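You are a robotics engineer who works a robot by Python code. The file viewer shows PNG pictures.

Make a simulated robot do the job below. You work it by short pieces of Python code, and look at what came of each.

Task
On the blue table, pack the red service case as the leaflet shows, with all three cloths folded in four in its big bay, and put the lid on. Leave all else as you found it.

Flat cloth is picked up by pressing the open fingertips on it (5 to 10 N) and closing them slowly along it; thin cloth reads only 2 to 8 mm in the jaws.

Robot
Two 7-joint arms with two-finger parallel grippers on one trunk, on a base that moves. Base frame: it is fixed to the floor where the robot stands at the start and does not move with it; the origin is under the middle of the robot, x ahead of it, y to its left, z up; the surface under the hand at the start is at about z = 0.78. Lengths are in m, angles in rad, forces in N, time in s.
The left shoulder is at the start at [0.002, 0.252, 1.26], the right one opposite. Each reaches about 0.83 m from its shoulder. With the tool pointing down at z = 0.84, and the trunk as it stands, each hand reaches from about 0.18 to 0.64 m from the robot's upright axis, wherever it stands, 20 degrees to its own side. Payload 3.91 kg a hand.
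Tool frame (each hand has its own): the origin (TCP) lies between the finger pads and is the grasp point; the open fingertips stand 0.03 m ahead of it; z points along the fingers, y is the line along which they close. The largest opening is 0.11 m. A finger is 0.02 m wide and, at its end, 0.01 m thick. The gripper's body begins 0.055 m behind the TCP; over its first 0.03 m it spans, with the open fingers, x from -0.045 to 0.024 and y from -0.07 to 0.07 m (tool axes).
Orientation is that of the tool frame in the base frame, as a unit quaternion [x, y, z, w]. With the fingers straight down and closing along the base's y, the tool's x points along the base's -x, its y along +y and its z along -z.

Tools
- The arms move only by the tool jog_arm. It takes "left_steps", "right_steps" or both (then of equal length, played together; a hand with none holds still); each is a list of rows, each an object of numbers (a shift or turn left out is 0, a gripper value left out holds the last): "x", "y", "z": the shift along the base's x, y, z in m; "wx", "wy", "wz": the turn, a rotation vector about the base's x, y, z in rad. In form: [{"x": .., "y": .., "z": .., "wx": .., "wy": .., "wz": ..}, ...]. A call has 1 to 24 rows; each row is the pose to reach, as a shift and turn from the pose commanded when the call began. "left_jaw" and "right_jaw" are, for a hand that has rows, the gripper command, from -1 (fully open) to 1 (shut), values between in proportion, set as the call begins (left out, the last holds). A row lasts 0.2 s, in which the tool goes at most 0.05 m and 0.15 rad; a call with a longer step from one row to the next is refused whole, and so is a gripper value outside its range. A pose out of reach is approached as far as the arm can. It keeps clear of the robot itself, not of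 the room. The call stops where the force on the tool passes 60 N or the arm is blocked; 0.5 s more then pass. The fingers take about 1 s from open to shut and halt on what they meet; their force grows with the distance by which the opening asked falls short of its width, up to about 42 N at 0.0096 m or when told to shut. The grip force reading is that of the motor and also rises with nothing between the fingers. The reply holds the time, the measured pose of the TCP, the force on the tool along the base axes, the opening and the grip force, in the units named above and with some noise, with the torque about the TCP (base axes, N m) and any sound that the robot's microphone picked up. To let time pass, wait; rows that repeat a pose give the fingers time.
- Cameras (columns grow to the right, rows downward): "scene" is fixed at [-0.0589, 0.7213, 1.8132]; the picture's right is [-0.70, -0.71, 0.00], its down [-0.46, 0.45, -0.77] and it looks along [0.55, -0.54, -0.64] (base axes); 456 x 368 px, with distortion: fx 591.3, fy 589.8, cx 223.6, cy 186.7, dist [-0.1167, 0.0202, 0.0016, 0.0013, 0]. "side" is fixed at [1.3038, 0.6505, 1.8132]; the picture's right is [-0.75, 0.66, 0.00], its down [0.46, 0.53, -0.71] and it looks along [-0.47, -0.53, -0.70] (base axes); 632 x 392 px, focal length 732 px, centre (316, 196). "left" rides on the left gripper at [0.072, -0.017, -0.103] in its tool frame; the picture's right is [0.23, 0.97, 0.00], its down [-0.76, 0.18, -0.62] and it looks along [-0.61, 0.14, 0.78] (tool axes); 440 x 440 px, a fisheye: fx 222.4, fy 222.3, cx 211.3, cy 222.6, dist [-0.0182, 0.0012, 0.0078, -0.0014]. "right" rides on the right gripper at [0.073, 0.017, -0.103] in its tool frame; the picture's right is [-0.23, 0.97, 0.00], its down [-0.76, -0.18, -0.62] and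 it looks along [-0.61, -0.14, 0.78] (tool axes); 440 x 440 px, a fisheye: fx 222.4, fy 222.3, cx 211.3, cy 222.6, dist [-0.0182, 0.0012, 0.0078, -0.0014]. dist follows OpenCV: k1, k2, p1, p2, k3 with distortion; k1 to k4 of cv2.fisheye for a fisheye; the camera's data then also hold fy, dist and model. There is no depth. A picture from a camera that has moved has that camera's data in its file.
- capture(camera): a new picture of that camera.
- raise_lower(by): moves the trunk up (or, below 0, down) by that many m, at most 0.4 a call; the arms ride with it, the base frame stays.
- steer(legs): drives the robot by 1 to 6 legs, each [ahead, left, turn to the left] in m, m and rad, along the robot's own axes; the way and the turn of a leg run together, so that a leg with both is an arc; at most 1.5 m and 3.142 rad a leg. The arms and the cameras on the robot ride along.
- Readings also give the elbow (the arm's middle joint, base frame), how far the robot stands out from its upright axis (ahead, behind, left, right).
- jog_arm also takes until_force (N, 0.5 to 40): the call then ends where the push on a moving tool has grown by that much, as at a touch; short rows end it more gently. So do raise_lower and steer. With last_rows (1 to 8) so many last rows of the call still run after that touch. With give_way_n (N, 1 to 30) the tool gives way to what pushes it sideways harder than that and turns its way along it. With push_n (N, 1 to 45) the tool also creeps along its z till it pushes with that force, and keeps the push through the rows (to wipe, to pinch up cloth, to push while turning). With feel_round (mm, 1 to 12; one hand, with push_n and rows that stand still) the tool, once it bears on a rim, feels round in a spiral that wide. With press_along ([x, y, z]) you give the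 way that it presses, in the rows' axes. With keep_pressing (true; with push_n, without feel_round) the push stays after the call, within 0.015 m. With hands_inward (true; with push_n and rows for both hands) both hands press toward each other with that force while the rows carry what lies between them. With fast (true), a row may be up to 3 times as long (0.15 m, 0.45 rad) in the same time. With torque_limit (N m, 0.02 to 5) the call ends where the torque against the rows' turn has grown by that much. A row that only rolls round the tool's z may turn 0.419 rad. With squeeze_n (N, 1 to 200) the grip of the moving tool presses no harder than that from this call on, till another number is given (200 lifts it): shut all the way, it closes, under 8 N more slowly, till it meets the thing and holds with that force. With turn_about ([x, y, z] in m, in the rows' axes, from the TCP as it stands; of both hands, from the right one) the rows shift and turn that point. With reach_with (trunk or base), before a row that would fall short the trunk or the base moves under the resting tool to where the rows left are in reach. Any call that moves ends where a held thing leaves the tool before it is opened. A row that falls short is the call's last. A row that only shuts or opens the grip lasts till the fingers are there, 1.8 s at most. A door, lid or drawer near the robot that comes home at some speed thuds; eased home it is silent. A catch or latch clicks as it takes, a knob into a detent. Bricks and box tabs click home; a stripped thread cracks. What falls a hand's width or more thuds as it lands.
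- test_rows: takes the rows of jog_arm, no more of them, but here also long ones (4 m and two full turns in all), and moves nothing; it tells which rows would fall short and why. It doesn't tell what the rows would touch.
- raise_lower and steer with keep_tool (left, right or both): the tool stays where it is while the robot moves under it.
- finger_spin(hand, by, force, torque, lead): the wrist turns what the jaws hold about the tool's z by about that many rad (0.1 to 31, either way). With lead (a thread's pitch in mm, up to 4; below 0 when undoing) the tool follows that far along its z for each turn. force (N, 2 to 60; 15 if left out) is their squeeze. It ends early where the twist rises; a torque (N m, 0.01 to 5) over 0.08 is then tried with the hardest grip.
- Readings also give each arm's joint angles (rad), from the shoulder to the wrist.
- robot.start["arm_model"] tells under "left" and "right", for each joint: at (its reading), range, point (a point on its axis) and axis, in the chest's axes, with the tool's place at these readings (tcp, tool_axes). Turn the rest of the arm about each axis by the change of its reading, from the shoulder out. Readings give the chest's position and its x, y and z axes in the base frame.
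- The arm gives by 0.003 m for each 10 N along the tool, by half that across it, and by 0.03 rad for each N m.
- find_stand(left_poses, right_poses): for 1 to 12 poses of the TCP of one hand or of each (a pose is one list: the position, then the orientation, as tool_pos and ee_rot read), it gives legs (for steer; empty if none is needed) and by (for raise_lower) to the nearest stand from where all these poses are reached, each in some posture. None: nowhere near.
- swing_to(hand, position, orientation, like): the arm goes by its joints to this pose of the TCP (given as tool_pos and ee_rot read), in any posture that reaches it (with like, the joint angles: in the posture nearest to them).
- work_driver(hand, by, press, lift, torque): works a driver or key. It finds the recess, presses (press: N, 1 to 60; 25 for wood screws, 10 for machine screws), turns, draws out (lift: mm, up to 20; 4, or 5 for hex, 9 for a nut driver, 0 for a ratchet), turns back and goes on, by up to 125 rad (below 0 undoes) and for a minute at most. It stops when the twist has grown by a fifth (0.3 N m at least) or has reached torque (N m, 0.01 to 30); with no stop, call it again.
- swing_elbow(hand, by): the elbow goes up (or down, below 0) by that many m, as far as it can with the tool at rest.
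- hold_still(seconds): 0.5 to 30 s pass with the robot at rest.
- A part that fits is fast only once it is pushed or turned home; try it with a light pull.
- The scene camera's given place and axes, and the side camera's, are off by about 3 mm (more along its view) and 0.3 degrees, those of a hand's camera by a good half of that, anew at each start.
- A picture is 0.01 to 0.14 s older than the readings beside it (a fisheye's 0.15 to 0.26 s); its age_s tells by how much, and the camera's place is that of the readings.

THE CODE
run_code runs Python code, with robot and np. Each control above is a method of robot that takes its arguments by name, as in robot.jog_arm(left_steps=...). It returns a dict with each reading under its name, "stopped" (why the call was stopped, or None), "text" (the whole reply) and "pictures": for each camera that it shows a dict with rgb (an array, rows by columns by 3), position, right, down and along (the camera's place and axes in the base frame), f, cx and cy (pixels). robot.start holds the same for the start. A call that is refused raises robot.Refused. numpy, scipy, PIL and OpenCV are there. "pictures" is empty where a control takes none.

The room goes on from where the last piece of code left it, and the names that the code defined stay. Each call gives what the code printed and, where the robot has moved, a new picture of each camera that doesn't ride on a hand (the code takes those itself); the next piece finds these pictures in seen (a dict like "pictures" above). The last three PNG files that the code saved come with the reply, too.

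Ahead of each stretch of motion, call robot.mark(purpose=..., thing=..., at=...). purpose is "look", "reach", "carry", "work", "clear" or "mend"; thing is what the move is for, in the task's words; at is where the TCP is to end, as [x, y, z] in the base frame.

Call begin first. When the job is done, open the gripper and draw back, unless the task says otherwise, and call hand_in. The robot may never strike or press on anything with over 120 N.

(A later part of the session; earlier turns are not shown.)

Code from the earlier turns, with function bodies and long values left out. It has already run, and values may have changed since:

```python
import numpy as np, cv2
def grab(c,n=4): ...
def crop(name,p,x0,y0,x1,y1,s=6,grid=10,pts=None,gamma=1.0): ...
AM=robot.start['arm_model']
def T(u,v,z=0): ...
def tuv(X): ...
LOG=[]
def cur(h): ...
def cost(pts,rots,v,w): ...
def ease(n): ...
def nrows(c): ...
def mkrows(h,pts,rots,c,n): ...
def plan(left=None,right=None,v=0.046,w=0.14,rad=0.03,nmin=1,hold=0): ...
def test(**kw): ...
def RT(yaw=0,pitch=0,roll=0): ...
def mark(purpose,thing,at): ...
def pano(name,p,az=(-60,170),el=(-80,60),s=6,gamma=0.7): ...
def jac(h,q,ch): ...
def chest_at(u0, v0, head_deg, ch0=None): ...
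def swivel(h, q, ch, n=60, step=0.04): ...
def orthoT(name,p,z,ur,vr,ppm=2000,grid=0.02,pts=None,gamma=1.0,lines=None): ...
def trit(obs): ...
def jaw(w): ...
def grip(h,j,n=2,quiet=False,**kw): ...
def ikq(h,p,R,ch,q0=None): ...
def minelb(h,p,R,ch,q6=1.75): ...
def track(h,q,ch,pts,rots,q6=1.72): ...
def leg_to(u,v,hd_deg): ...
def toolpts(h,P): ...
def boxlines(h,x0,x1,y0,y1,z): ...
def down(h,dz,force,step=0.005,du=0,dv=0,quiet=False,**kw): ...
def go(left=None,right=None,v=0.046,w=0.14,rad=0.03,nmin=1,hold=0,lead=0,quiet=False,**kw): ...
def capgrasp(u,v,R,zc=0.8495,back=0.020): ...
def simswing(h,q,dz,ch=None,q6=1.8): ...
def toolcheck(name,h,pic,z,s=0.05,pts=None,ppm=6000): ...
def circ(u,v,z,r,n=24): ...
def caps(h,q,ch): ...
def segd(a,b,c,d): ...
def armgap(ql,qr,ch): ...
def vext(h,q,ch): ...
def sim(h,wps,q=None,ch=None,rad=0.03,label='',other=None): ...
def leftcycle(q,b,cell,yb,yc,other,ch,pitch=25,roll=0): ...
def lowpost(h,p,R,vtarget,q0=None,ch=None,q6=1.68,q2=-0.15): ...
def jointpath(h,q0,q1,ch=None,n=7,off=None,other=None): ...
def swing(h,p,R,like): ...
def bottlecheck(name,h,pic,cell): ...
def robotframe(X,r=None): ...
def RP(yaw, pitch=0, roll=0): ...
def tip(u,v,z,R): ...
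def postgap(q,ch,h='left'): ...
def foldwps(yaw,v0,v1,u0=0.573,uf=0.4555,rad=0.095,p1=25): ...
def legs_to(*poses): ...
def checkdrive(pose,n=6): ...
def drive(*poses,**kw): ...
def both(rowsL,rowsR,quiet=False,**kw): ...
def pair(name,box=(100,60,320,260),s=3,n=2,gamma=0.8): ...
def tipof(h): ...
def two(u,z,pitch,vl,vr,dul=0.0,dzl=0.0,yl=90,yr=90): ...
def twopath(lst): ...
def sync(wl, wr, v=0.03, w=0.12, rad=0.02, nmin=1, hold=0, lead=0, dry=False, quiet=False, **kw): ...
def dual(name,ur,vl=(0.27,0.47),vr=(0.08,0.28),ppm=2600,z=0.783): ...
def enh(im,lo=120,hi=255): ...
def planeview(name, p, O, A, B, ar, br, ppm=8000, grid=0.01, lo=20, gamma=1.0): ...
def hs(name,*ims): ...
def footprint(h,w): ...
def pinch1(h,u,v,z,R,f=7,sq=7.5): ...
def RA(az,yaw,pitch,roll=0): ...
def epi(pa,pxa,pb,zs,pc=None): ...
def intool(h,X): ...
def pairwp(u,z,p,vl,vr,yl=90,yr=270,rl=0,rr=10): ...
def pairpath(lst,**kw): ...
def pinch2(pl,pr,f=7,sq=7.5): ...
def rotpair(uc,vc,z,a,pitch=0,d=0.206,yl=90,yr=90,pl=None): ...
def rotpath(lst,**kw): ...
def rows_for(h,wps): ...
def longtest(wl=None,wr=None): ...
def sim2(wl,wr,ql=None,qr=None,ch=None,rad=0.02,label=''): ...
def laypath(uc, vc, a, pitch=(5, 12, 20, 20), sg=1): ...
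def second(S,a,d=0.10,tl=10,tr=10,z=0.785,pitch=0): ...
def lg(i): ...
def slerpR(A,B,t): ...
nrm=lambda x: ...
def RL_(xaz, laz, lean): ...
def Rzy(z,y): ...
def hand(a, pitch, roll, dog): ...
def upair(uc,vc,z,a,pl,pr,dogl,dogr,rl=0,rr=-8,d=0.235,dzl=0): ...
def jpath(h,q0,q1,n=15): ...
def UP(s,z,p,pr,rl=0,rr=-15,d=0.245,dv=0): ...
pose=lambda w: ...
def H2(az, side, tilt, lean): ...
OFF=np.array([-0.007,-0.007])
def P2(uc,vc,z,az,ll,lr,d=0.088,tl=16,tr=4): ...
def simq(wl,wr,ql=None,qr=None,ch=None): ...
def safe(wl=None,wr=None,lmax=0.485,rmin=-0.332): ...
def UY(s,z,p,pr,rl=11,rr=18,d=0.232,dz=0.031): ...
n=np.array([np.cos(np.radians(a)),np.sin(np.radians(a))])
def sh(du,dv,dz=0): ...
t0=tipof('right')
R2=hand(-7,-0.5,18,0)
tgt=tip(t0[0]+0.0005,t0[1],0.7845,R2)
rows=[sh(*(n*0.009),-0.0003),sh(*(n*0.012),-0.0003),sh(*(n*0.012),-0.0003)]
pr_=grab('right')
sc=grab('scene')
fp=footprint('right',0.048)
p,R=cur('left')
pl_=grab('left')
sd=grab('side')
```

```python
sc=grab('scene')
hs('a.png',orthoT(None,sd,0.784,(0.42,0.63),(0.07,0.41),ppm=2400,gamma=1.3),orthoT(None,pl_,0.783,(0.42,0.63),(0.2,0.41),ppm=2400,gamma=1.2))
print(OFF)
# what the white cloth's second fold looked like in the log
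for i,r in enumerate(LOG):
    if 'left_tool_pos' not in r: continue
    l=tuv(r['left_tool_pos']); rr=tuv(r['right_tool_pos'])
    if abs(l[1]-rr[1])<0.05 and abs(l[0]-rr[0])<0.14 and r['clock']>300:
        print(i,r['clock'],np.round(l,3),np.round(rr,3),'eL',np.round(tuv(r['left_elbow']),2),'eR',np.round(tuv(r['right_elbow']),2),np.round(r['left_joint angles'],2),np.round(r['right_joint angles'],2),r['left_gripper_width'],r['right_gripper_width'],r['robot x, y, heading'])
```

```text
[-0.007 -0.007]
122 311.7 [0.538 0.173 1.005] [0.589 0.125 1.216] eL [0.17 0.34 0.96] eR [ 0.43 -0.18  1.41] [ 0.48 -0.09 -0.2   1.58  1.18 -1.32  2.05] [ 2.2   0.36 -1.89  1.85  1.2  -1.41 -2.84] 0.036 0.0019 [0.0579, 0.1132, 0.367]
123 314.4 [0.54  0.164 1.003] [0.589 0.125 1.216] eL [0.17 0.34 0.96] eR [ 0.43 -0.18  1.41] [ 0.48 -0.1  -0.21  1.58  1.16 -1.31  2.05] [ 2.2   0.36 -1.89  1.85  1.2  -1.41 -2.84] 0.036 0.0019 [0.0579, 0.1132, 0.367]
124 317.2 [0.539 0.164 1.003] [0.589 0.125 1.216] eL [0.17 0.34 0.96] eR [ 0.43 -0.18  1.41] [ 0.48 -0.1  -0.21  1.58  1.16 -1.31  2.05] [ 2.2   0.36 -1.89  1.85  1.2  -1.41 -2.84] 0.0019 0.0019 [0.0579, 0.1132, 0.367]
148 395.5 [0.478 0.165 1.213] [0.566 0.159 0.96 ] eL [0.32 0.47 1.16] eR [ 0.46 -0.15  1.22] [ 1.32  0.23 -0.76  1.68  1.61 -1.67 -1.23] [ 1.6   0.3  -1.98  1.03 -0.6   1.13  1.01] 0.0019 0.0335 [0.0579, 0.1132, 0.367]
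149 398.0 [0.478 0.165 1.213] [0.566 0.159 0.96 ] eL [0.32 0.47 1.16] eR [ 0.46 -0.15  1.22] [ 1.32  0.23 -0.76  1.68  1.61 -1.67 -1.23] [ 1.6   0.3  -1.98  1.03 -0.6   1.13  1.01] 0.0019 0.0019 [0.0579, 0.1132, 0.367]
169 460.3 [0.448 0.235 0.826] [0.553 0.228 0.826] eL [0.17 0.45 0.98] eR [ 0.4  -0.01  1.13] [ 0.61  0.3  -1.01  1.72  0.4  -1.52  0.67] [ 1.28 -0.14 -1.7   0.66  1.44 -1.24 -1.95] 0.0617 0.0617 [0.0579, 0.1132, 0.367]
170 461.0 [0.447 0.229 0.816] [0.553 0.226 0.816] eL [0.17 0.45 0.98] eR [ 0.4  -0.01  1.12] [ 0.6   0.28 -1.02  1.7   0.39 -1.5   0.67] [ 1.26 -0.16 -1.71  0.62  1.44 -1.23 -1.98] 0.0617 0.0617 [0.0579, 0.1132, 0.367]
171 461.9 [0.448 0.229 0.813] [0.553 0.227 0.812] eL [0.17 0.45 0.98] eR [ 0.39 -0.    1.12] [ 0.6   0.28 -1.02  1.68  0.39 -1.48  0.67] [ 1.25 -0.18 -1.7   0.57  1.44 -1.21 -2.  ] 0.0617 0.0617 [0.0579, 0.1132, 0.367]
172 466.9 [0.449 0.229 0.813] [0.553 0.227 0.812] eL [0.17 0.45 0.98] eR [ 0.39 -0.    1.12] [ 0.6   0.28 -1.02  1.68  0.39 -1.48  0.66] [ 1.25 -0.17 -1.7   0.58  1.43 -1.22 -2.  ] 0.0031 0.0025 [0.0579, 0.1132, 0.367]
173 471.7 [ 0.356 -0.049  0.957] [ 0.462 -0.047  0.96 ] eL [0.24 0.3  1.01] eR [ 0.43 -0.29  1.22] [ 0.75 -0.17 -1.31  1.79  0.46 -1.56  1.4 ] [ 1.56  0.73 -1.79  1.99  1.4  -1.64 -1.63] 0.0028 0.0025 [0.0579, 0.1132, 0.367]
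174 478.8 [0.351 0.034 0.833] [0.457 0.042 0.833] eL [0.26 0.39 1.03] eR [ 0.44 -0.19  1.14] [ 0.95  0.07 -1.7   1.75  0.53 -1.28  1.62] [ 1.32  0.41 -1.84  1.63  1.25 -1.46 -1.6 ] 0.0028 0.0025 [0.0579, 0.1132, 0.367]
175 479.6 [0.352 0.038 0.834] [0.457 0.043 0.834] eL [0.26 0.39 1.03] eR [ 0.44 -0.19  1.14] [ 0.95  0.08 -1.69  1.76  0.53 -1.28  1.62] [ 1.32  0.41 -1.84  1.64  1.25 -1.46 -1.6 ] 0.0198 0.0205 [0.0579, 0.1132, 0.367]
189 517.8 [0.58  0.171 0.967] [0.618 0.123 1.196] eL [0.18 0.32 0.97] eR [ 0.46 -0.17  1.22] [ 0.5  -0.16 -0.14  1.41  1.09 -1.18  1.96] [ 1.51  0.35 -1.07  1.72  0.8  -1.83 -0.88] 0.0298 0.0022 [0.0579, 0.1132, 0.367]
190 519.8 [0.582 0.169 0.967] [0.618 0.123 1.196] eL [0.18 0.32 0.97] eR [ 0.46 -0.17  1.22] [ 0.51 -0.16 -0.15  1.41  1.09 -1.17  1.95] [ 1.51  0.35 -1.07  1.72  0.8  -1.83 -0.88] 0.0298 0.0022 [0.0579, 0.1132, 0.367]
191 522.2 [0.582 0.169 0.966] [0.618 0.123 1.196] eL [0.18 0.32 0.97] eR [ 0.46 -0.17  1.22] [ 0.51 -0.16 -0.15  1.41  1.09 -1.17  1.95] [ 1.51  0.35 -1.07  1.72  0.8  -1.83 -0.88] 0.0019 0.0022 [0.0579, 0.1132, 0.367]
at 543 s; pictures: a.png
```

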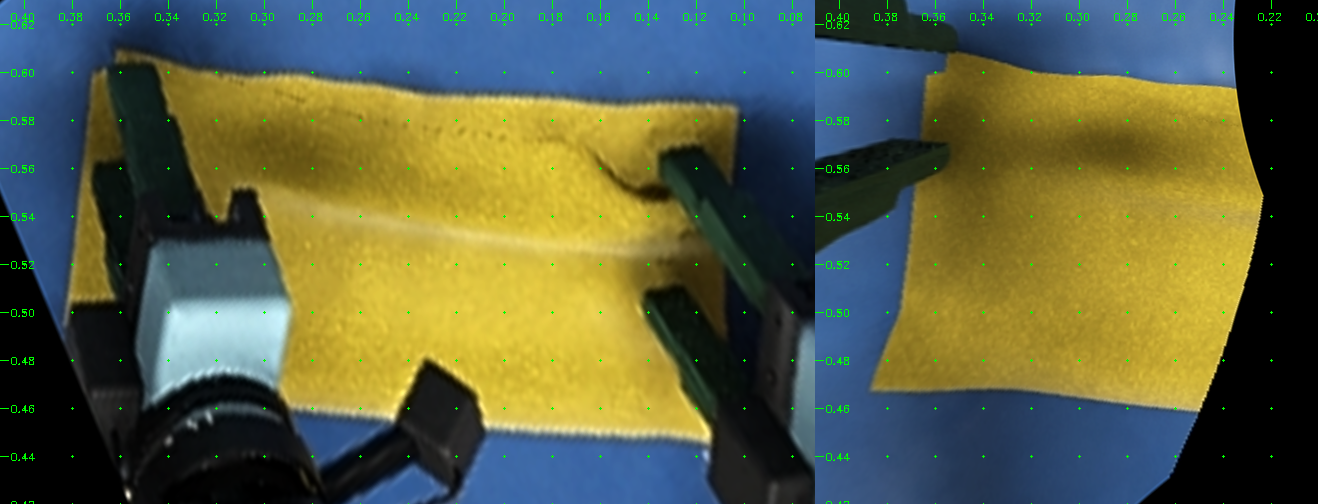

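```python
print(np.array(AM['right']['range']))
for r in LOG[165:171]: print(r['clock'],np.round(tuv(r['left_tool_pos']),3),np.round(r['left_joint angles'],2),np.round(tuv(r['left_elbow']),2),np.round(tuv(r['right_tool_pos']),3),np.round(r['right_joint angles'],2))
uc,vc,az=0.523,0.238,-5
pL,pR=P2(uc,vc,0.797,az,0,0)
def wpts(pL,pR):
    pl0,Rl0=cur('left'); pr0,Rr0=cur('right')
    wl=[(pl0+T(0.003,0,0.03),Rl0),(tip(0.53,0.34,0.85,slerpR(Rl0,pL[1],0.5)),slerpR(Rl0,pL[1],0.5)),(pL[0]+T(0,0.02,0.03),pL[1]),pL]
    wr=[(pr0+T(0.0,0,0.03),Rr0),(tip(0.565,0.14,0.85,slerpR(Rr0,pR[1],0.5)),slerpR(Rr0,pR[1],0.5)),(pR[0]+T(0,-0.02,0.03),pR[1]),pR]
    return wl,wr
wl,wr=wpts(pL,pR)
for ch,l in((None,'here'),(chest_at(0.095,0.103,21),'+2cm'),(chest_at(0.105,0.103,21),'+3cm')):
    ql,qr=sim2(wl,wr,ch=ch,label=l)
    seq=[P2(uc,vc,0.783,az,0,0),P2(0.515,0.218,0.86,-5,-12,0),P2(0.48,0.15,0.962,-3,-26,-5),P2(0.425,-0.01,0.965,0,-26,-14),P2(0.416,-0.055,0.95,0,-25,-17),P2(0.411,-0.095,0.917,0,-24,-18),P2(0.411,-0.03,0.889,0,-22,-17),P2(0.411,0.034,0.82,0,-16,-15)]
    sim2([s[0] for s in seq],[s[1] for s in seq],ql,qr,ch=ch,label='   carry')
longtest(wl,wr)
```

```text
[[-1.1519  2.9671]
 [-0.4014  2.5656]
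 [-2.5656  2.5656]
 [ 0.0349  2.5133]
 [-2.8623  2.8623]
 [-2.0071  2.0071]
 [-3.002   3.002 ]]
451.1 [0.569 0.346 0.828] [ 0.73 -0.07 -0.29  1.09  0.05 -1.59 -1.65] [0.24 0.36 1.01] [0.527 0.112 0.826] [ 1.34  0.18 -1.83  1.24  1.25 -1.39 -0.03]
452.1 [0.581 0.344 0.83 ] [ 0.78 -0.09 -0.29  1.02  0.05 -1.57 -1.65] [0.25 0.36 1.02] [0.542 0.11  0.829] [ 1.34  0.18 -1.82  1.19  1.26 -1.39 -0.08]
457.8 [0.423 0.243 0.904] [ 0.91  0.46 -1.25  1.98  0.69 -1.6   0.95] [0.22 0.52 1.05] [0.582 0.218 0.905] [ 1.43 -0.06 -1.68  0.77  1.53 -1.36 -1.94]
458.8 [0.424 0.243 0.904] [ 0.66  0.35 -0.95  1.97  0.5  -1.75  0.71] [0.18 0.47 0.99] [0.581 0.218 0.906] [ 1.43 -0.06 -1.68  0.77  1.53 -1.36 -1.94]
460.3 [0.448 0.235 0.826] [ 0.61  0.3  -1.01  1.72  0.4  -1.52  0.67] [0.17 0.45 0.98] [0.553 0.228 0.826] [ 1.28 -0.14 -1.7   0.66  1.44 -1.24 -1.95]
461.0 [0.447 0.229 0.816] [ 0.6   0.28 -1.02  1.7   0.39 -1.5   0.67] [0.17 0.45 0.98] [0.553 0.226 0.816] [ 1.26 -0.16 -1.71  0.62  1.44 -1.23 -1.98]
here gap 0.016 (1, 1, 0.99)
    left elb v[0.355,0.425] end [0.16  0.413 0.961] err 0.0000 mg j6 0.27 q [ 0.52  0.17 -0.81  1.67  0.26 -1.57  0.54] post 0.046
    right elb v[-0.197,0.022] end [0.381 0.022 1.118] err 0.0000 mg j2 0.15 q [ 1.21 -0.25 -1.34  0.42  1.11 -1.32 -2.17] 
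   carry gap 0.012 (1, 1, 0.1)
    left elb v[0.246,0.416] end [0.152 0.347 0.951] err 0.0000 mg j2 0.08 q [ 0.47  0.   -1.21  1.79  0.22 -1.53  1.11] post 0.050
    right elb v[-0.316,0.044] end [ 0.428 -0.201  1.123] err 0.0000 mg j2 0.07 q [ 1.25  0.45 -1.7   1.67  1.19 -1.58 -1.62] 
+2cm gap 0.025 (3, 3, 0.65)
    left elb v[0.355,0.432] end [0.167 0.421 0.957] err 0.0000 mg j6 0.24 q [ 0.48  0.2  -0.83  1.74  0.26 -1.59  0.56] post 0.047
    right elb v[-0.202,-0.008] end [ 0.41  -0.008  1.103] err 0.0000 mg j2 0.25 q [ 1.17 -0.15 -1.37  0.67  1.09 -1.37 -2.03] 
   carry gap 0.026 (1, 1, 0.1)
    left elb v[0.254,0.423] end [0.174 0.358 0.952] err 0.0000 mg j2 0.10 q [ 0.49  0.03 -1.28  1.84  0.23 -1.53  1.2 ] post 0.049
    right elb v[-0.319,-0.002] end [ 0.446 -0.204  1.121] err 0.0000 mg j2 0.23 q [ 1.25  0.45 -1.72  1.74  1.18 -1.58 -1.56] 
+3cm gap 0.025 (3, 3, 0.65)
    left elb v[0.355,0.453] end [0.18  0.439 0.964] err 0.0000 mg j6 0.24 q [ 0.51  0.26 -0.91  1.78  0.31 -1.58  0.65] post 0.041
    right elb v[-0.205,-0.018] end [ 0.422 -0.018  1.098] err 0.0000 mg j2 0.28 q [ 1.16 -0.12 -1.38  0.75  1.09 -1.38 -1.98] 
   carry gap 0.028 (5, 5, 0.39)
    left elb v[0.258,0.445] end [0.187 0.364 0.953] err 0.0000 mg j2 0.12 q [ 0.51  0.05 -1.32  1.86  0.24 -1.53  1.24] post 0.043
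    right elb v[-0.320,-0.013] end [ 0.456 -0.205  1.12 ] err 0.0000 mg j6 0.24 q [ 1.24  0.46 -1.72  1.77  1.17 -1.58 -1.53] 
TEST: every row is in reach
at 543 s; pictures: scene, side
```

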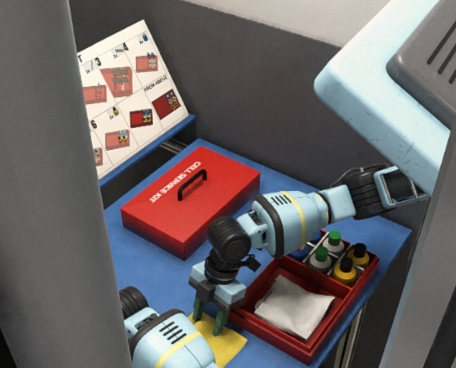

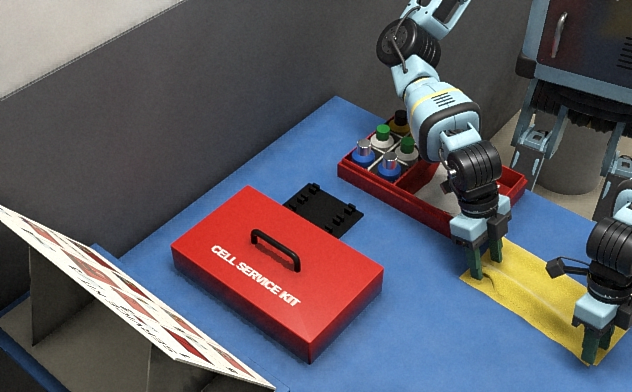

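```python
uc,vc,az=0.523,0.238,-5
pL,pR=P2(uc,vc,0.803,az,0,0,tl=18,tr=2)
def wpts(pL,pR):
    pl0,Rl0=cur('left'); pr0,Rr0=cur('right')
    A=slerpR(Rl0,pL[1],0.5); B=slerpR(Rr0,pR[1],0.5)
    wl=[(pl0+T(0.002,0,0.03),Rl0),(tip(0.52,0.33,0.84,A),A),(pL[0]+T(0,0.015,0.022),pL[1]),pL]
    wr=[(pr0+T(0.0,0.002,0.03),Rr0),(tip(0.565,0.15,0.845,B),B),(pR[0]+T(0,-0.015,0.022),pR[1]),pR]
    return wl,wr
wl,wr=wpts(pL,pR)
sim2(wl,wr); ok=safe(wl,wr)
pp=P2(uc,vc,0.777,az,0,0,tl=18,tr=2); longtest(wl+[pp[0]],wr+[pp[1]])
sync(wl,wr,v=0.03,w=0.13,dry=True)
```

```text
gap 0.022 (3, 3, 0.65)
    left elb v[0.355,0.426] end [0.157 0.418 0.961] err 0.0000 mg j6 0.29 q [ 0.51  0.19 -0.82  1.71  0.25 -1.56  0.55] post 0.043
    right elb v[-0.195,0.004] end [0.389 0.004 1.113] err 0.0000 mg j2 0.21 q [ 1.2  -0.19 -1.36  0.57  1.08 -1.34 -2.08] 
guard L elbow 0.426 ext 0.491 post 0.043 q6 1.72 q7 1.57
guard R elbow -0.195 q6 1.45 q7 2.08
TEST: right hand would fall short: row 5 (row 5: the arm would meet the robot's body; short by 0.003 m and 0.0 rad; the last pose is in reach with the trunk moved by -0.1 m; with reach_with the robot looks for a place from which the rows are in reach)
17 rows every row is in reach
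at 543 s; pictures: scene, side
```

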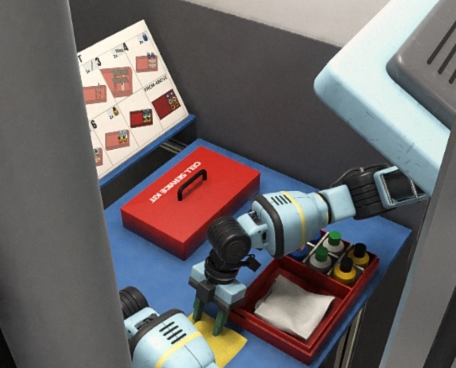

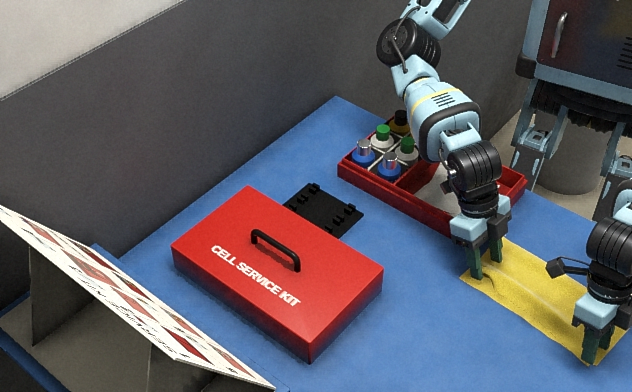

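```python
for tl,tr in((19,0),(20,-1),(21,-2)):
    pL,pR=P2(uc,vc,0.803,az,0,0,tl=tl,tr=tr); wl,wr=wpts(pL,pR)
    pp=P2(uc,vc,0.777,az,0,0,tl=tl,tr=tr); print(tl,tr); longtest(wl+[pp[0]],wr+[pp[1]]); sim2(wl+[pp[0]],wr+[pp[1]]); safe(wl,wr)
```

```text
19 0
TEST: every row is in reach
 gap 0.019 (1, 1, 0.99)
    left elb v[0.355,0.428] end [0.149 0.418 0.958] err 0.0000 mg j6 0.29 q [ 0.49  0.19 -0.84  1.65  0.23 -1.47  0.56] post 0.041
    right elb v[-0.195,0.016] end [0.377 0.016 1.106] err 0.0000 mg j2 0.17 q [ 1.17 -0.24 -1.38  0.47  1.05 -1.26 -2.11] 
guard L elbow 0.428 ext 0.493 post 0.041 q6 1.71 q7 1.57
guard R elbow -0.195 q6 1.45 q7 2.03
20 -1
TEST: every row is in reach
 gap 0.020 (3, 2, 0.51)
    left elb v[0.355,0.430] end [0.147 0.42  0.957] err 0.0000 mg j6 0.30 q [ 0.48  0.2  -0.85  1.66  0.22 -1.45  0.56] post 0.039
    right elb v[-0.195,0.010] end [0.379 0.01  1.103] err 0.0000 mg j2 0.19 q [ 1.16 -0.22 -1.39  0.52  1.04 -1.26 -2.07] 
guard L elbow 0.430 ext 0.495 post 0.039 q6 1.71 q7 1.57
guard R elbow -0.195 q6 1.44 q7 2.00
21 -2
TEST: every row is in reach
 gap 0.019 (3, 2, 0.51)
    left elb v[0.355,0.432] end [0.144 0.421 0.956] err 0.0000 mg j6 0.31 q [ 0.47  0.21 -0.85  1.67  0.21 -1.44  0.57] post 0.036
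    right elb v[-0.195,0.005] end [0.381 0.005 1.101] err 0.0000 mg j2 0.20 q [ 1.16 -0.2  -1.4   0.56  1.02 -1.26 -2.04] 
guard L elbow 0.432 ext 0.497 post 0.036 q6 1.70 q7 1.57
guard R elbow -0.195 q6 1.44 q7 1.98
at 543 s; pictures: scene, side
```

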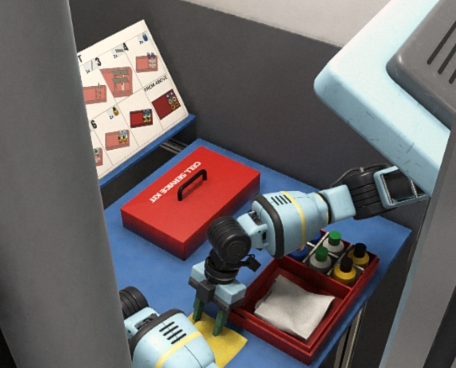

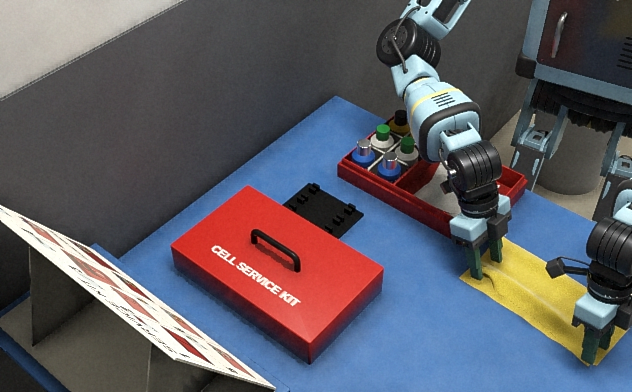

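```python
TL,TR=20,-1
pL,pR=P2(uc,vc,0.803,az,0,0,tl=TL,tr=TR); wl,wr=wpts(pL,pR)
if safe(wl,wr):
    mark('reach','yellow cloth',pR[0])
    r=sync(wl[:3],wr[:3],v=0.03,w=0.13)
    if r is not None and r['stopped'] is None and tuv(r['left_elbow'])[1]<0.485:
        sync(wl[3:],wr[3:],v=0.015,left_jaw=jaw(0.062),right_jaw=jaw(0.062))
pl_=grab('left'); pr_=grab('right'); sd=grab('side')
fl=footprint('left',0.062); fr=footprint('right',0.062)
hs('a.png',orthoT(None,sd,0.784,(0.42,0.63),(0.07,0.41),ppm=2200,gamma=1.3,lines=fl+fr))
hs('b.png',orthoT(None,pl_,0.784,(0.42,0.63),(0.07,0.41),ppm=2200,gamma=1.2,lines=fl),orthoT(None,pr_,0.784,(0.42,0.63),(0.07,0.41),ppm=2200,gamma=1.2,lines=fr))
```

```text
guard L elbow 0.430 ext 0.495 post 0.039 q6 1.71 q7 1.57
guard R elbow -0.195 q6 1.44 q7 2.00
16 rows every row is in reach
t 546.7 stopped: None | base [0.0579, 0.1132, 0.367] chest [0.0404, 0.1055, 1.2625] trunk [-0.514, 0.0]
  left uvz [0.4621 0.2507 0.8526] zdir [ 0.341 -0.033 -0.939] yaw -5.3 F [ 0.2 -0.1  0.3] w 0.0338 gf 0.1 elb [0.154 0.435 0.965] q [ 0.51  0.24 -0.81  1.79  0.28 -1.58  0.56]
  right uvz [0.5666 0.2183 0.8536] zdir [ 0.014 -0.004 -1.   ] yaw 175.3 F [-0.5 -0.5 -0.2] w 0.048 gf 0.0 elb [ 0.405 -0.037  1.107] q [ 1.19 -0.05 -1.36  0.85  1.03 -1.41 -1.95]
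  >> left joints allow a turn about the tool's z of: [4.887, -1.396]
  >> right joints allow a turn about the tool's z of: [5.236, -1.047]
  >> stops so far: 3
2 rows every row is in reach
t 547.6 stopped: None | base [0.0579, 0.1132, 0.367] chest [0.0405, 0.1053, 1.2625] trunk [-0.514, 0.0]
  left uvz [0.4624 0.2353 0.8317] zdir [ 0.343 -0.033 -0.939] yaw -5.3 F [0.2 0.2 0.6] w 0.062 gf 0.1 elb [0.153 0.423 0.961] q [ 0.5   0.21 -0.84  1.73  0.24 -1.52  0.57]
  right uvz [0.5661 0.2341 0.833 ] zdir [ 0.02   0.001 -1.   ] yaw 174.7 F [-0.5 -0.4 -0.1] w 0.0623 gf 0.0 elb [ 0.391 -0.01   1.106] q [ 1.18 -0.15 -1.37  0.68  1.02 -1.34 -2.  ]
  >> left joints allow a turn about the tool's z of: [4.887, -1.222]
  >> right joints allow a turn about the tool's z of: [5.061, -1.047]
  >> stops so far: 3
at 548 s; pictures: scene, side, a.png, b.png
```

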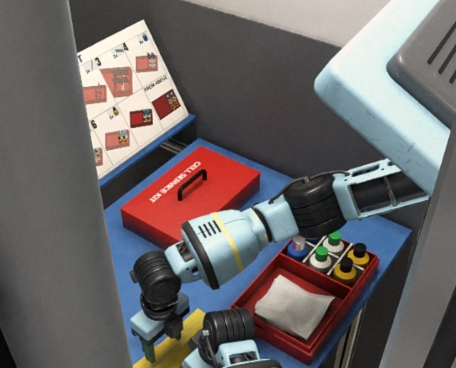

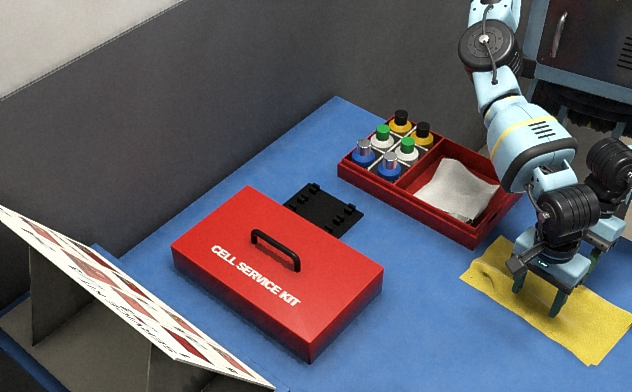

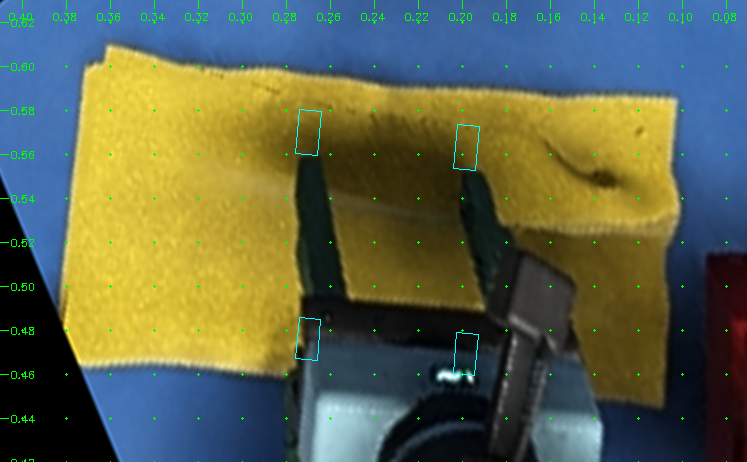

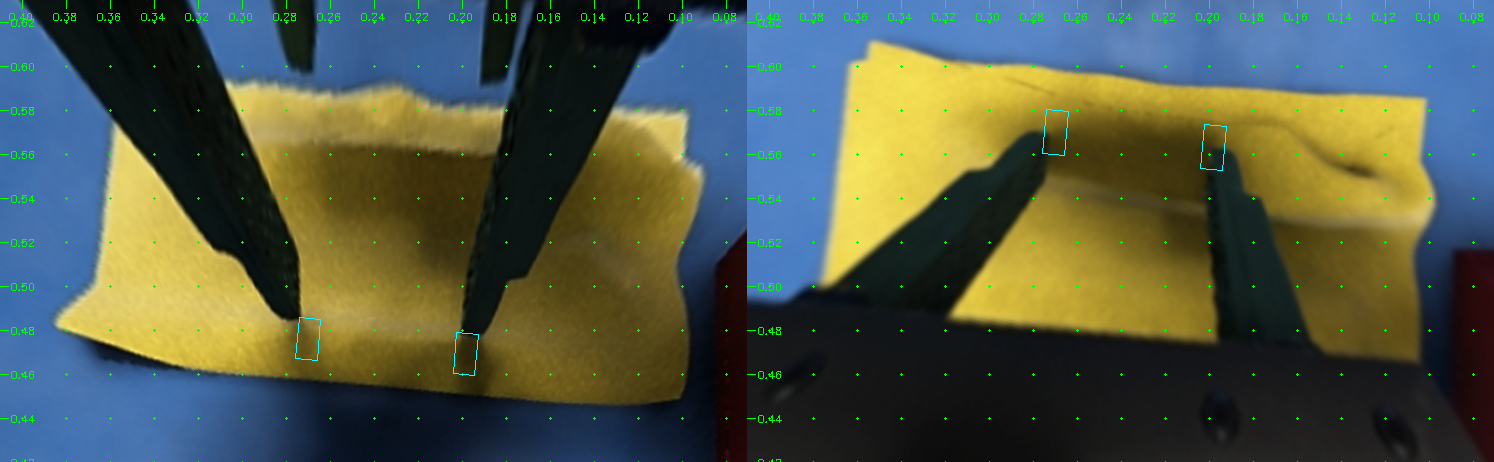

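```python
uc=0.5245; D2=0.083
pLa=P2(uc,vc,0.789,az,0,0,d=D2,tl=TL,tr=TR)[0]; pRa=P2(uc,vc,0.7855,az,0,0,d=D2,tl=TL,tr=TR)[1]
pp=P2(uc,vc,0.777,az,0,0,d=D2,tl=TL,tr=TR); t=longtest([pLa,pp[0]],[pRa,pp[1]]); sim2([pLa],[pRa])
if t.startswith('every'):
    mark('reach','yellow cloth',pRa[0])
    pinch2(pLa,pRa,f=6.5,sq=7.5)
pl_=grab('left'); pr_=grab('right'); sd=grab('side')
hs('b.png',crop(None,pl_,60,60,380,300,s=2.4,grid=20,gamma=1.1),crop(None,pr_,60,60,380,300,s=2.4,grid=20,gamma=1.1))
hs('a.png',crop(None,sd,455,225,632,375,s=4.5,gamma=1.2))
```

```text
TEST: every row is in reach
 gap 0.017 (1, 1, 0.95)
    left elb v[0.420,0.423] end [0.152 0.42  0.96 ] err 0.0000 mg j6 0.48 q [ 0.5   0.2  -0.84  1.68  0.23 -1.48  0.56] post 0.043
    right elb v[-0.010,0.003] end [0.383 0.003 1.103] err 0.0000 mg j2 0.21 q [ 1.16 -0.19 -1.37  0.58  1.02 -1.29 -2.05] 
pressed [0.4773 0.2347 0.7853] [0.566  0.2345 0.7804] 6.9 8.4
t 553.9 stopped: None | base [0.0579, 0.1132, 0.367] chest [0.0398, 0.1051, 1.2626] trunk [-0.514, 0.0]
  left uvz [0.4683 0.2352 0.8132] zdir [ 0.342 -0.026 -0.939] yaw -4.8 F [0.8 0.7 5.3] w 0.0022 gf 13.4 elb [0.153 0.417 0.96 ] q [ 0.5   0.19 -0.84  1.66  0.22 -1.47  0.56]
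  right uvz [0.5654 0.2352 0.8102] zdir [ 0.02  -0.002 -1.   ] yaw 175.3 F [-0.9 -1.9  7.4] w 0.0149 gf 5.3 elb [0.379 0.01  1.103] q [ 1.16 -0.22 -1.36  0.52  1.01 -1.27 -2.08]
  >> left joints allow a turn about the tool's z of: [2.967, -1.222]
  >> right joints allow a turn about the tool's z of: [4.887, -0.873]
  >> stops so far: 3
at 554 s; pictures: scene, side, b.png, a.png
```

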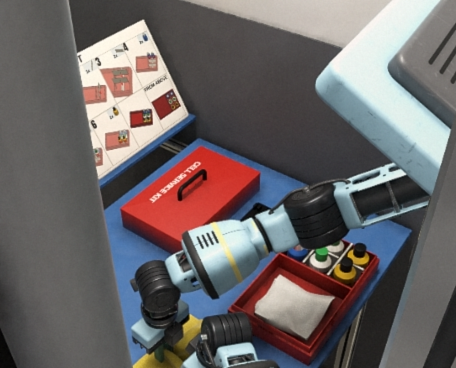

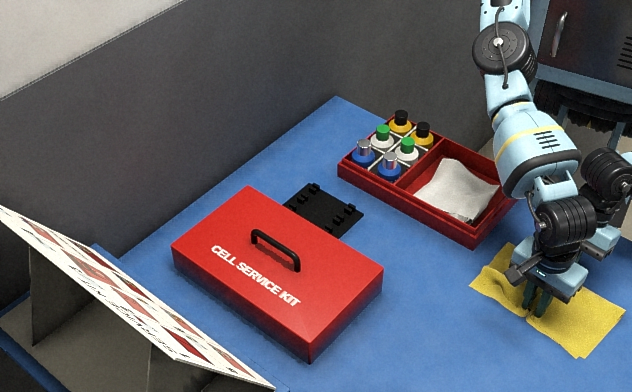

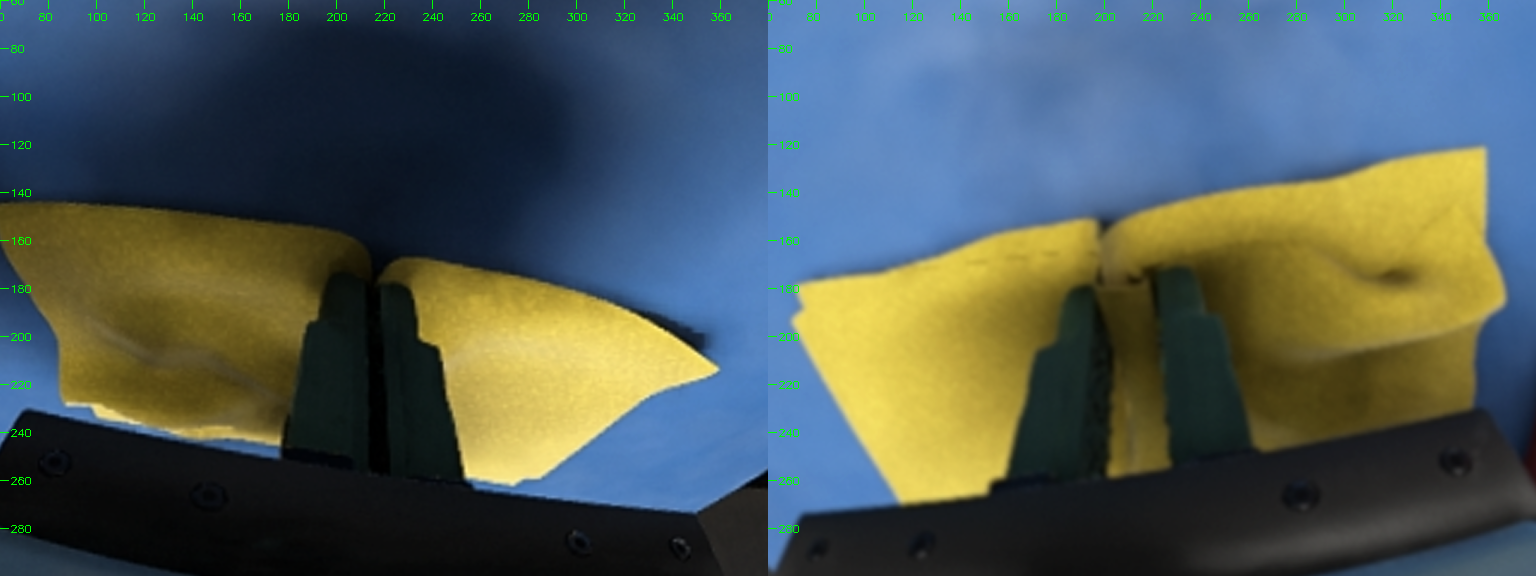

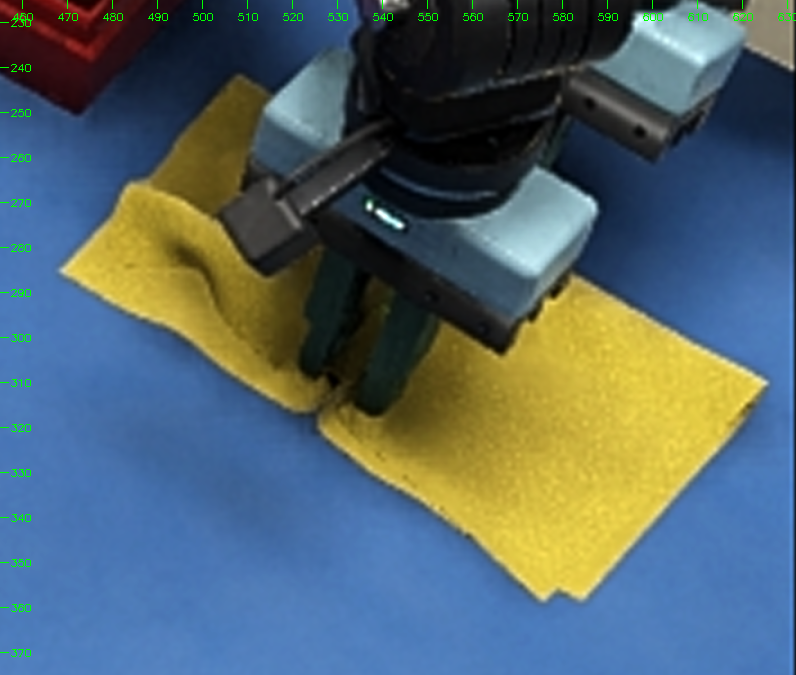

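```python
both([{},{}],[{},{}],left_jaw=1.0,right_jaw=1.0,squeeze_n=15)
pl_=grab('left'); pr_=grab('right'); sd=grab('side')
hs('b.png',crop(None,pl_,140,120,300,280,s=4,grid=20,gamma=0.8),crop(None,pr_,140,120,300,280,s=4,grid=20,gamma=0.8))
hs('a.png',crop(None,sd,455,225,632,375,s=4.5,gamma=1.2))
```

```text
t 555.0 stopped: None | base [0.0579, 0.1132, 0.367] chest [0.0397, 0.1051, 1.2626] trunk [-0.514, 0.0]
  left uvz [0.4684 0.2353 0.8132] zdir [ 0.342 -0.028 -0.939] yaw -4.8 F [0.8 0.5 6.2] w 0.0022 gf 13.7 elb [0.153 0.417 0.96 ] q [ 0.5   0.19 -0.84  1.66  0.22 -1.47  0.56]
  right uvz [0.5655 0.2349 0.8102] zdir [ 0.018 -0.004 -1.   ] yaw 175.3 F [-0.5 -0.   5.8] w 0.013 gf 12.2 elb [0.379 0.01  1.103] q [ 1.16 -0.22 -1.36  0.52  1.01 -1.27 -2.08]
  >> left joints allow a turn about the tool's z of: [2.967, -1.222]
  >> right joints allow a turn about the tool's z of: [4.887, -0.873]
  >> stops so far: 3
at 555 s; pictures: scene, side, b.png, a.png
```

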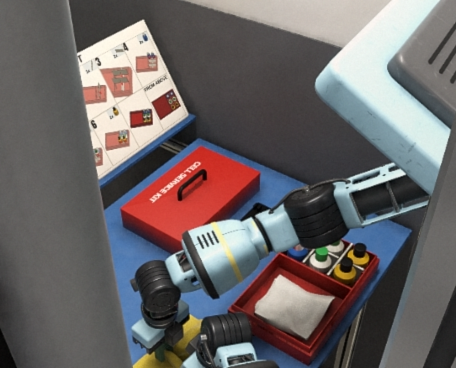

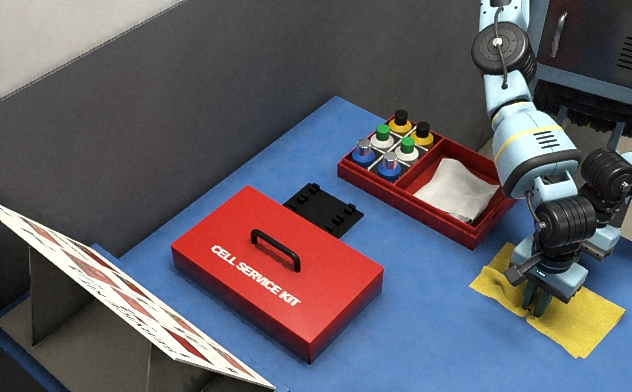

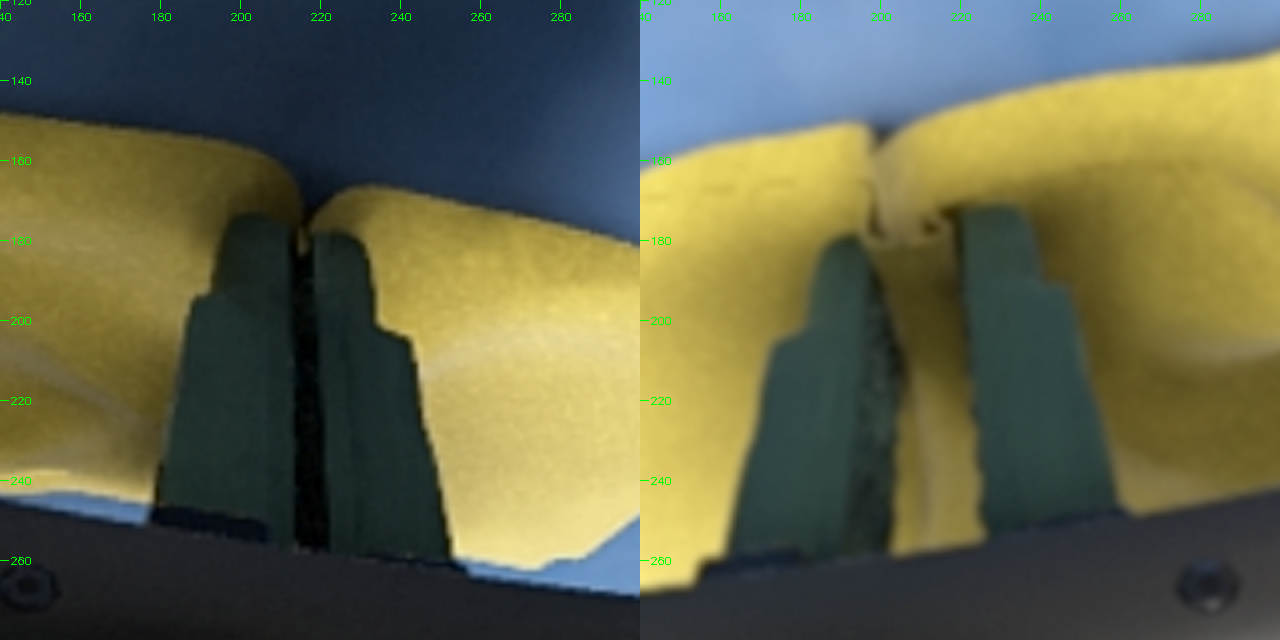

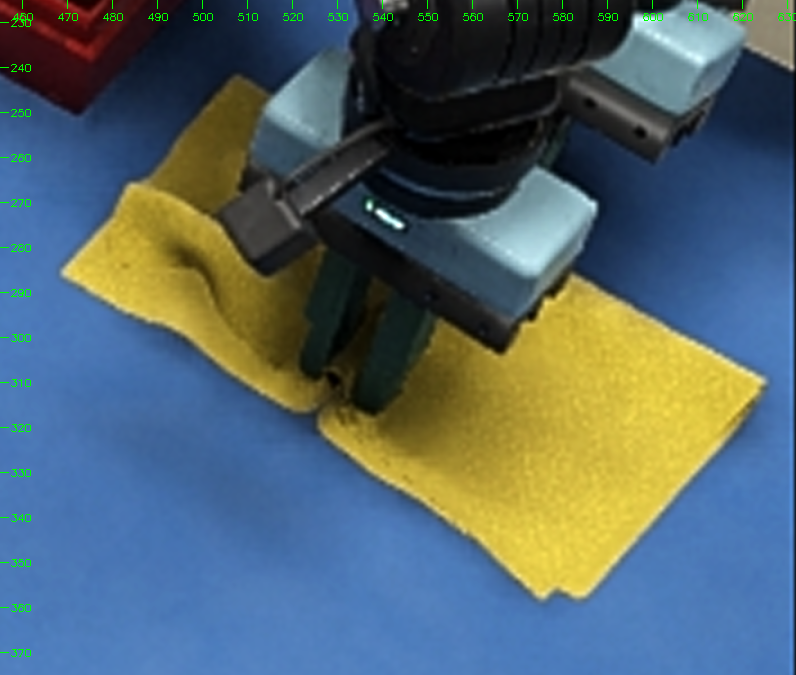

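```python
both([sh(0,0,0.0015)]*3,[sh(0,0,0.001),sh(0,0,0.002),sh(0,0,0.002)],left_jaw=1.0,right_jaw=1.0,squeeze_n=15)
pr_=grab('right'); sd=grab('side')
hs('b.png',crop(None,sd,455,225,632,375,s=4.2,gamma=1.2),crop(None,pr_,140,120,300,280,s=4,grid=20,gamma=0.8))
```

```text
t 556.1 stopped: None | base [0.0579, 0.1132, 0.367] chest [0.0406, 0.1053, 1.2624] trunk [-0.514, 0.0]
  left uvz [0.4685 0.2357 0.8132] zdir [ 0.34  -0.028 -0.94 ] yaw -4.8 F [ 0.3 -0.2  3.8] w 0.0022 gf 13.6 elb [0.153 0.418 0.96 ] q [ 0.5   0.19 -0.84  1.66  0.22 -1.47  0.56]
  right uvz [0.5653 0.2344 0.8104] zdir [ 0.018 -0.004 -1.   ] yaw 175.3 F [-0.1  0.2  1.8] w 0.0127 gf 12.6 elb [0.38  0.008 1.102] q [ 1.15 -0.21 -1.36  0.54  1.   -1.28 -2.07]
  >> left joints allow a turn about the tool's z of: [2.967, -1.222]
  >> right joints allow a turn about the tool's z of: [4.887, -0.873]
  >> stops so far: 3
at 556 s; pictures: scene, side, b.png
```

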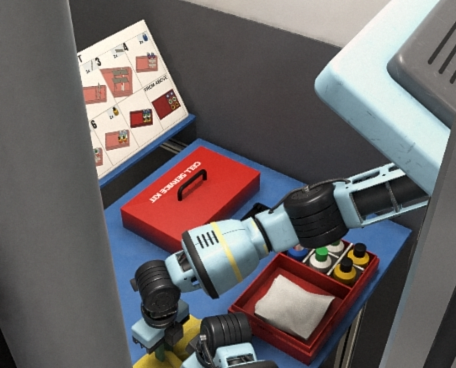

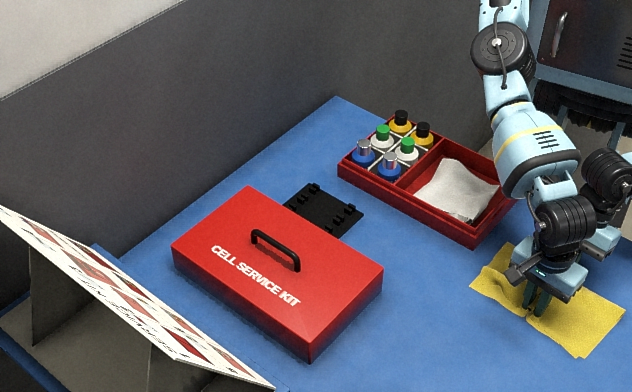

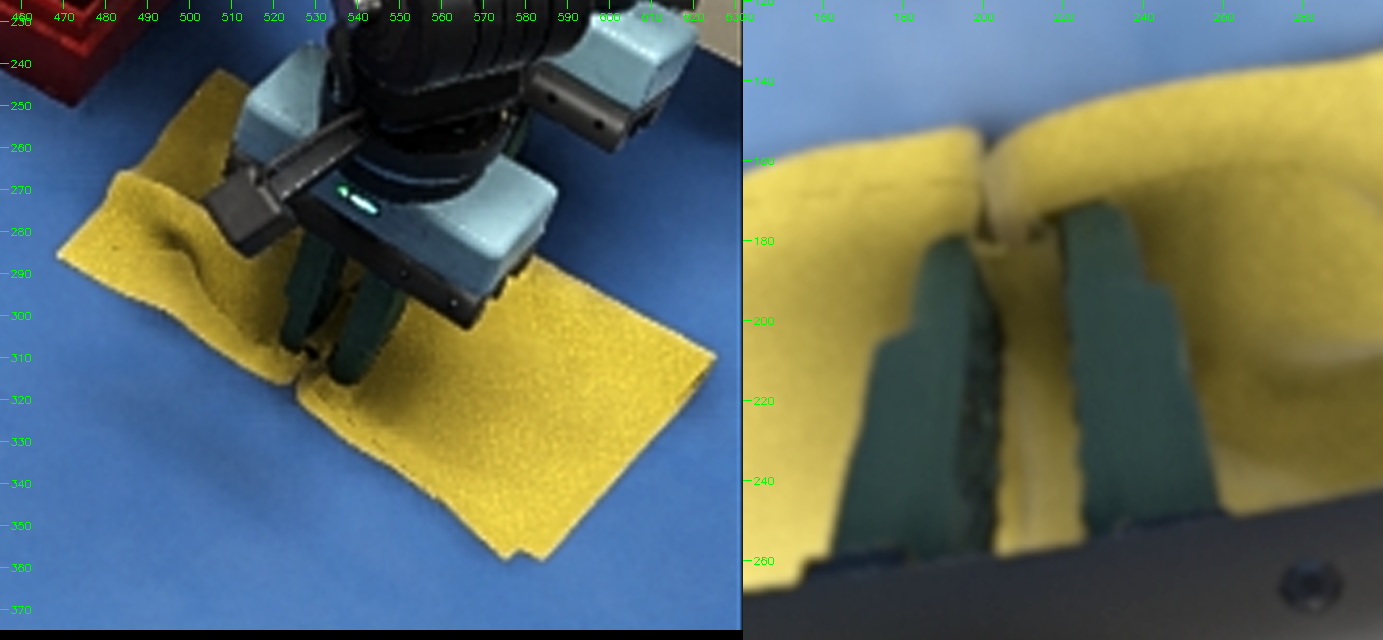

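```python
both(None,[{},{},{}],right_jaw=1.0,squeeze_n=30)
pr_=grab('right'); sd=grab('side')
hs('b.png',crop(None,sd,455,225,632,375,s=4.2,gamma=1.2),crop(None,pr_,140,120,300,280,s=4,grid=20,gamma=0.8))
```

```text
t 557.0 stopped: None | base [0.0579, 0.1132, 0.367] chest [0.0403, 0.1053, 1.2625] trunk [-0.514, 0.0]
  right uvz [0.5656 0.2345 0.8104] zdir [ 0.02  -0.002 -1.   ] yaw 175.3 F [-1.1  0.4  1.4] w 0.0028 gf 24.4 elb [0.38  0.008 1.102] q [ 1.15 -0.21 -1.36  0.54  1.   -1.28 -2.07]
  >> right joints allow a turn about the tool's z of: [4.887, -0.873]
  >> stops so far: 3
at 557 s; pictures: scene, side, b.png
```

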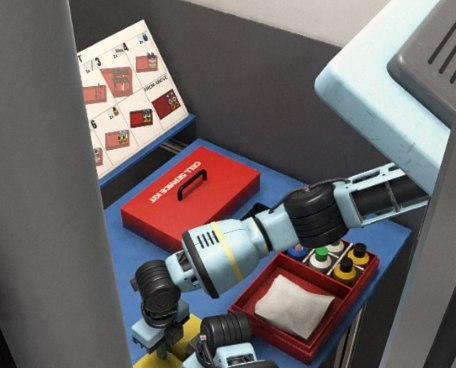

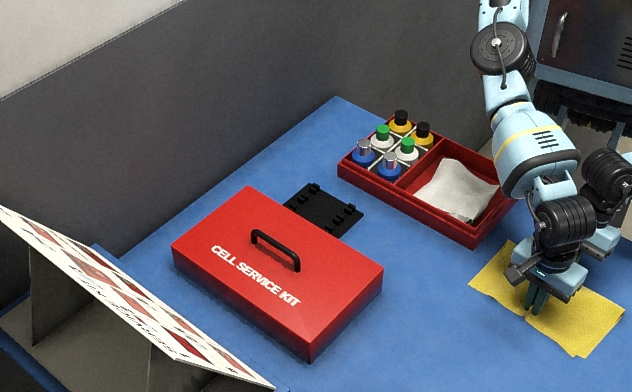

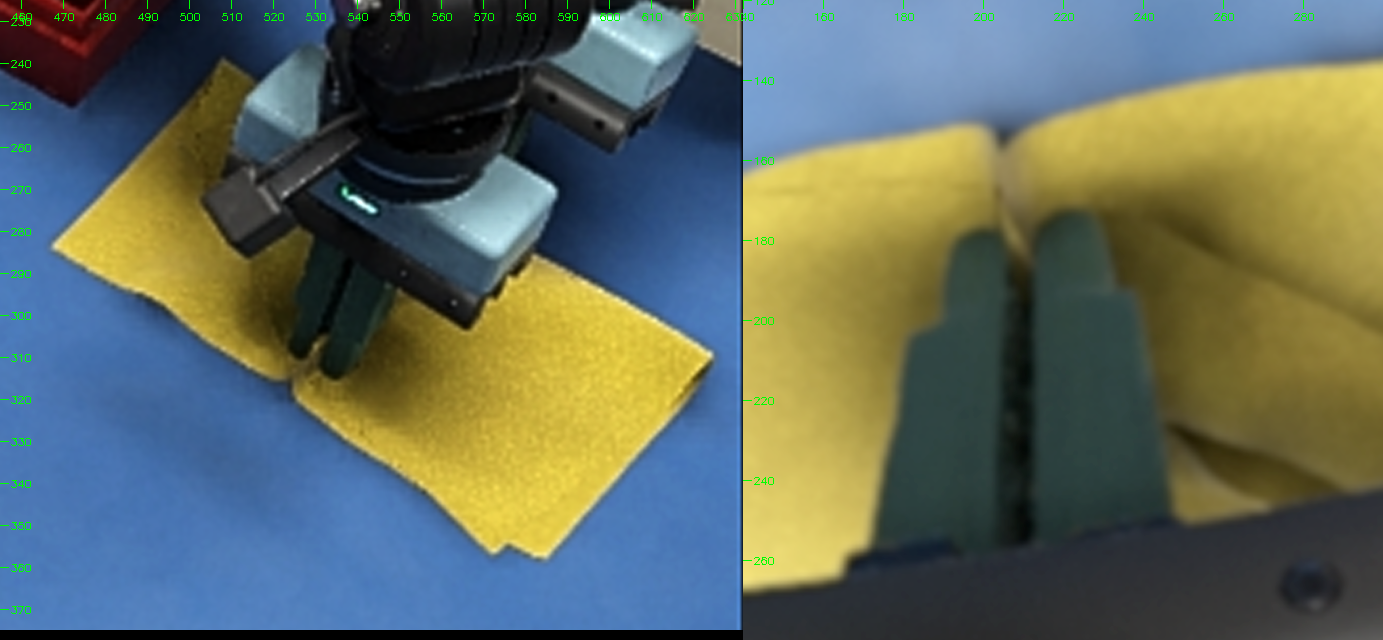

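```python
pl_=grab('left'); sc=grab('scene')
hs('b.png',cv2.resize(pl_['rgb'],None,fx=1.7,fy=1.7,interpolation=cv2.INTER_CUBIC),cv2.resize(pr_['rgb'],None,fx=1.7,fy=1.7,interpolation=cv2.INTER_CUBIC))
hs('a.png',crop(None,sd,400,130,520,245,s=6),crop(None,sc,235,255,350,360,s=6))
DZ=0.012
def Q2(*a,tl=17,tr=3): return P2(*a,d=D2,tl=tl,tr=tr)
seq=[Q2(0.517,0.218,0.86,-4,-12,0,tl=19,tr=1),Q2(0.48,0.15,0.955,-2,-26,-5),Q2(0.425,-0.01,0.96,0,-26,-14),Q2(0.416,-0.055,0.935+DZ,0,-25,-17)]
wl=[s[0] for s in seq]; wr=[s[1] for s in seq]
sim2(wl,wr); safe(wl,wr); sync(wl,wr,v=0.028,dry=True)
```

```text
gap 0.014 (1, 1, 0.0)
    left elb v[0.254,0.421] end [0.171 0.254 0.975] err 0.0000 mg j2 0.11 q [ 0.49 -0.3  -1.11  1.81  0.19 -1.7   1.11] post 0.045
    right elb v[-0.293,0.008] end [ 0.42  -0.293  1.195] err 0.0000 mg j2 0.19 q [ 1.45  0.75 -1.61  2.03  1.35 -1.77 -1.63] 
guard L elbow 0.421 ext 0.486 post 0.045 q6 1.77 q7 1.11
guard R elbow -0.293 q6 1.77 q7 2.07
17 rows every row is in reach
at 557 s; pictures: scene, side, b.png, a.png
```

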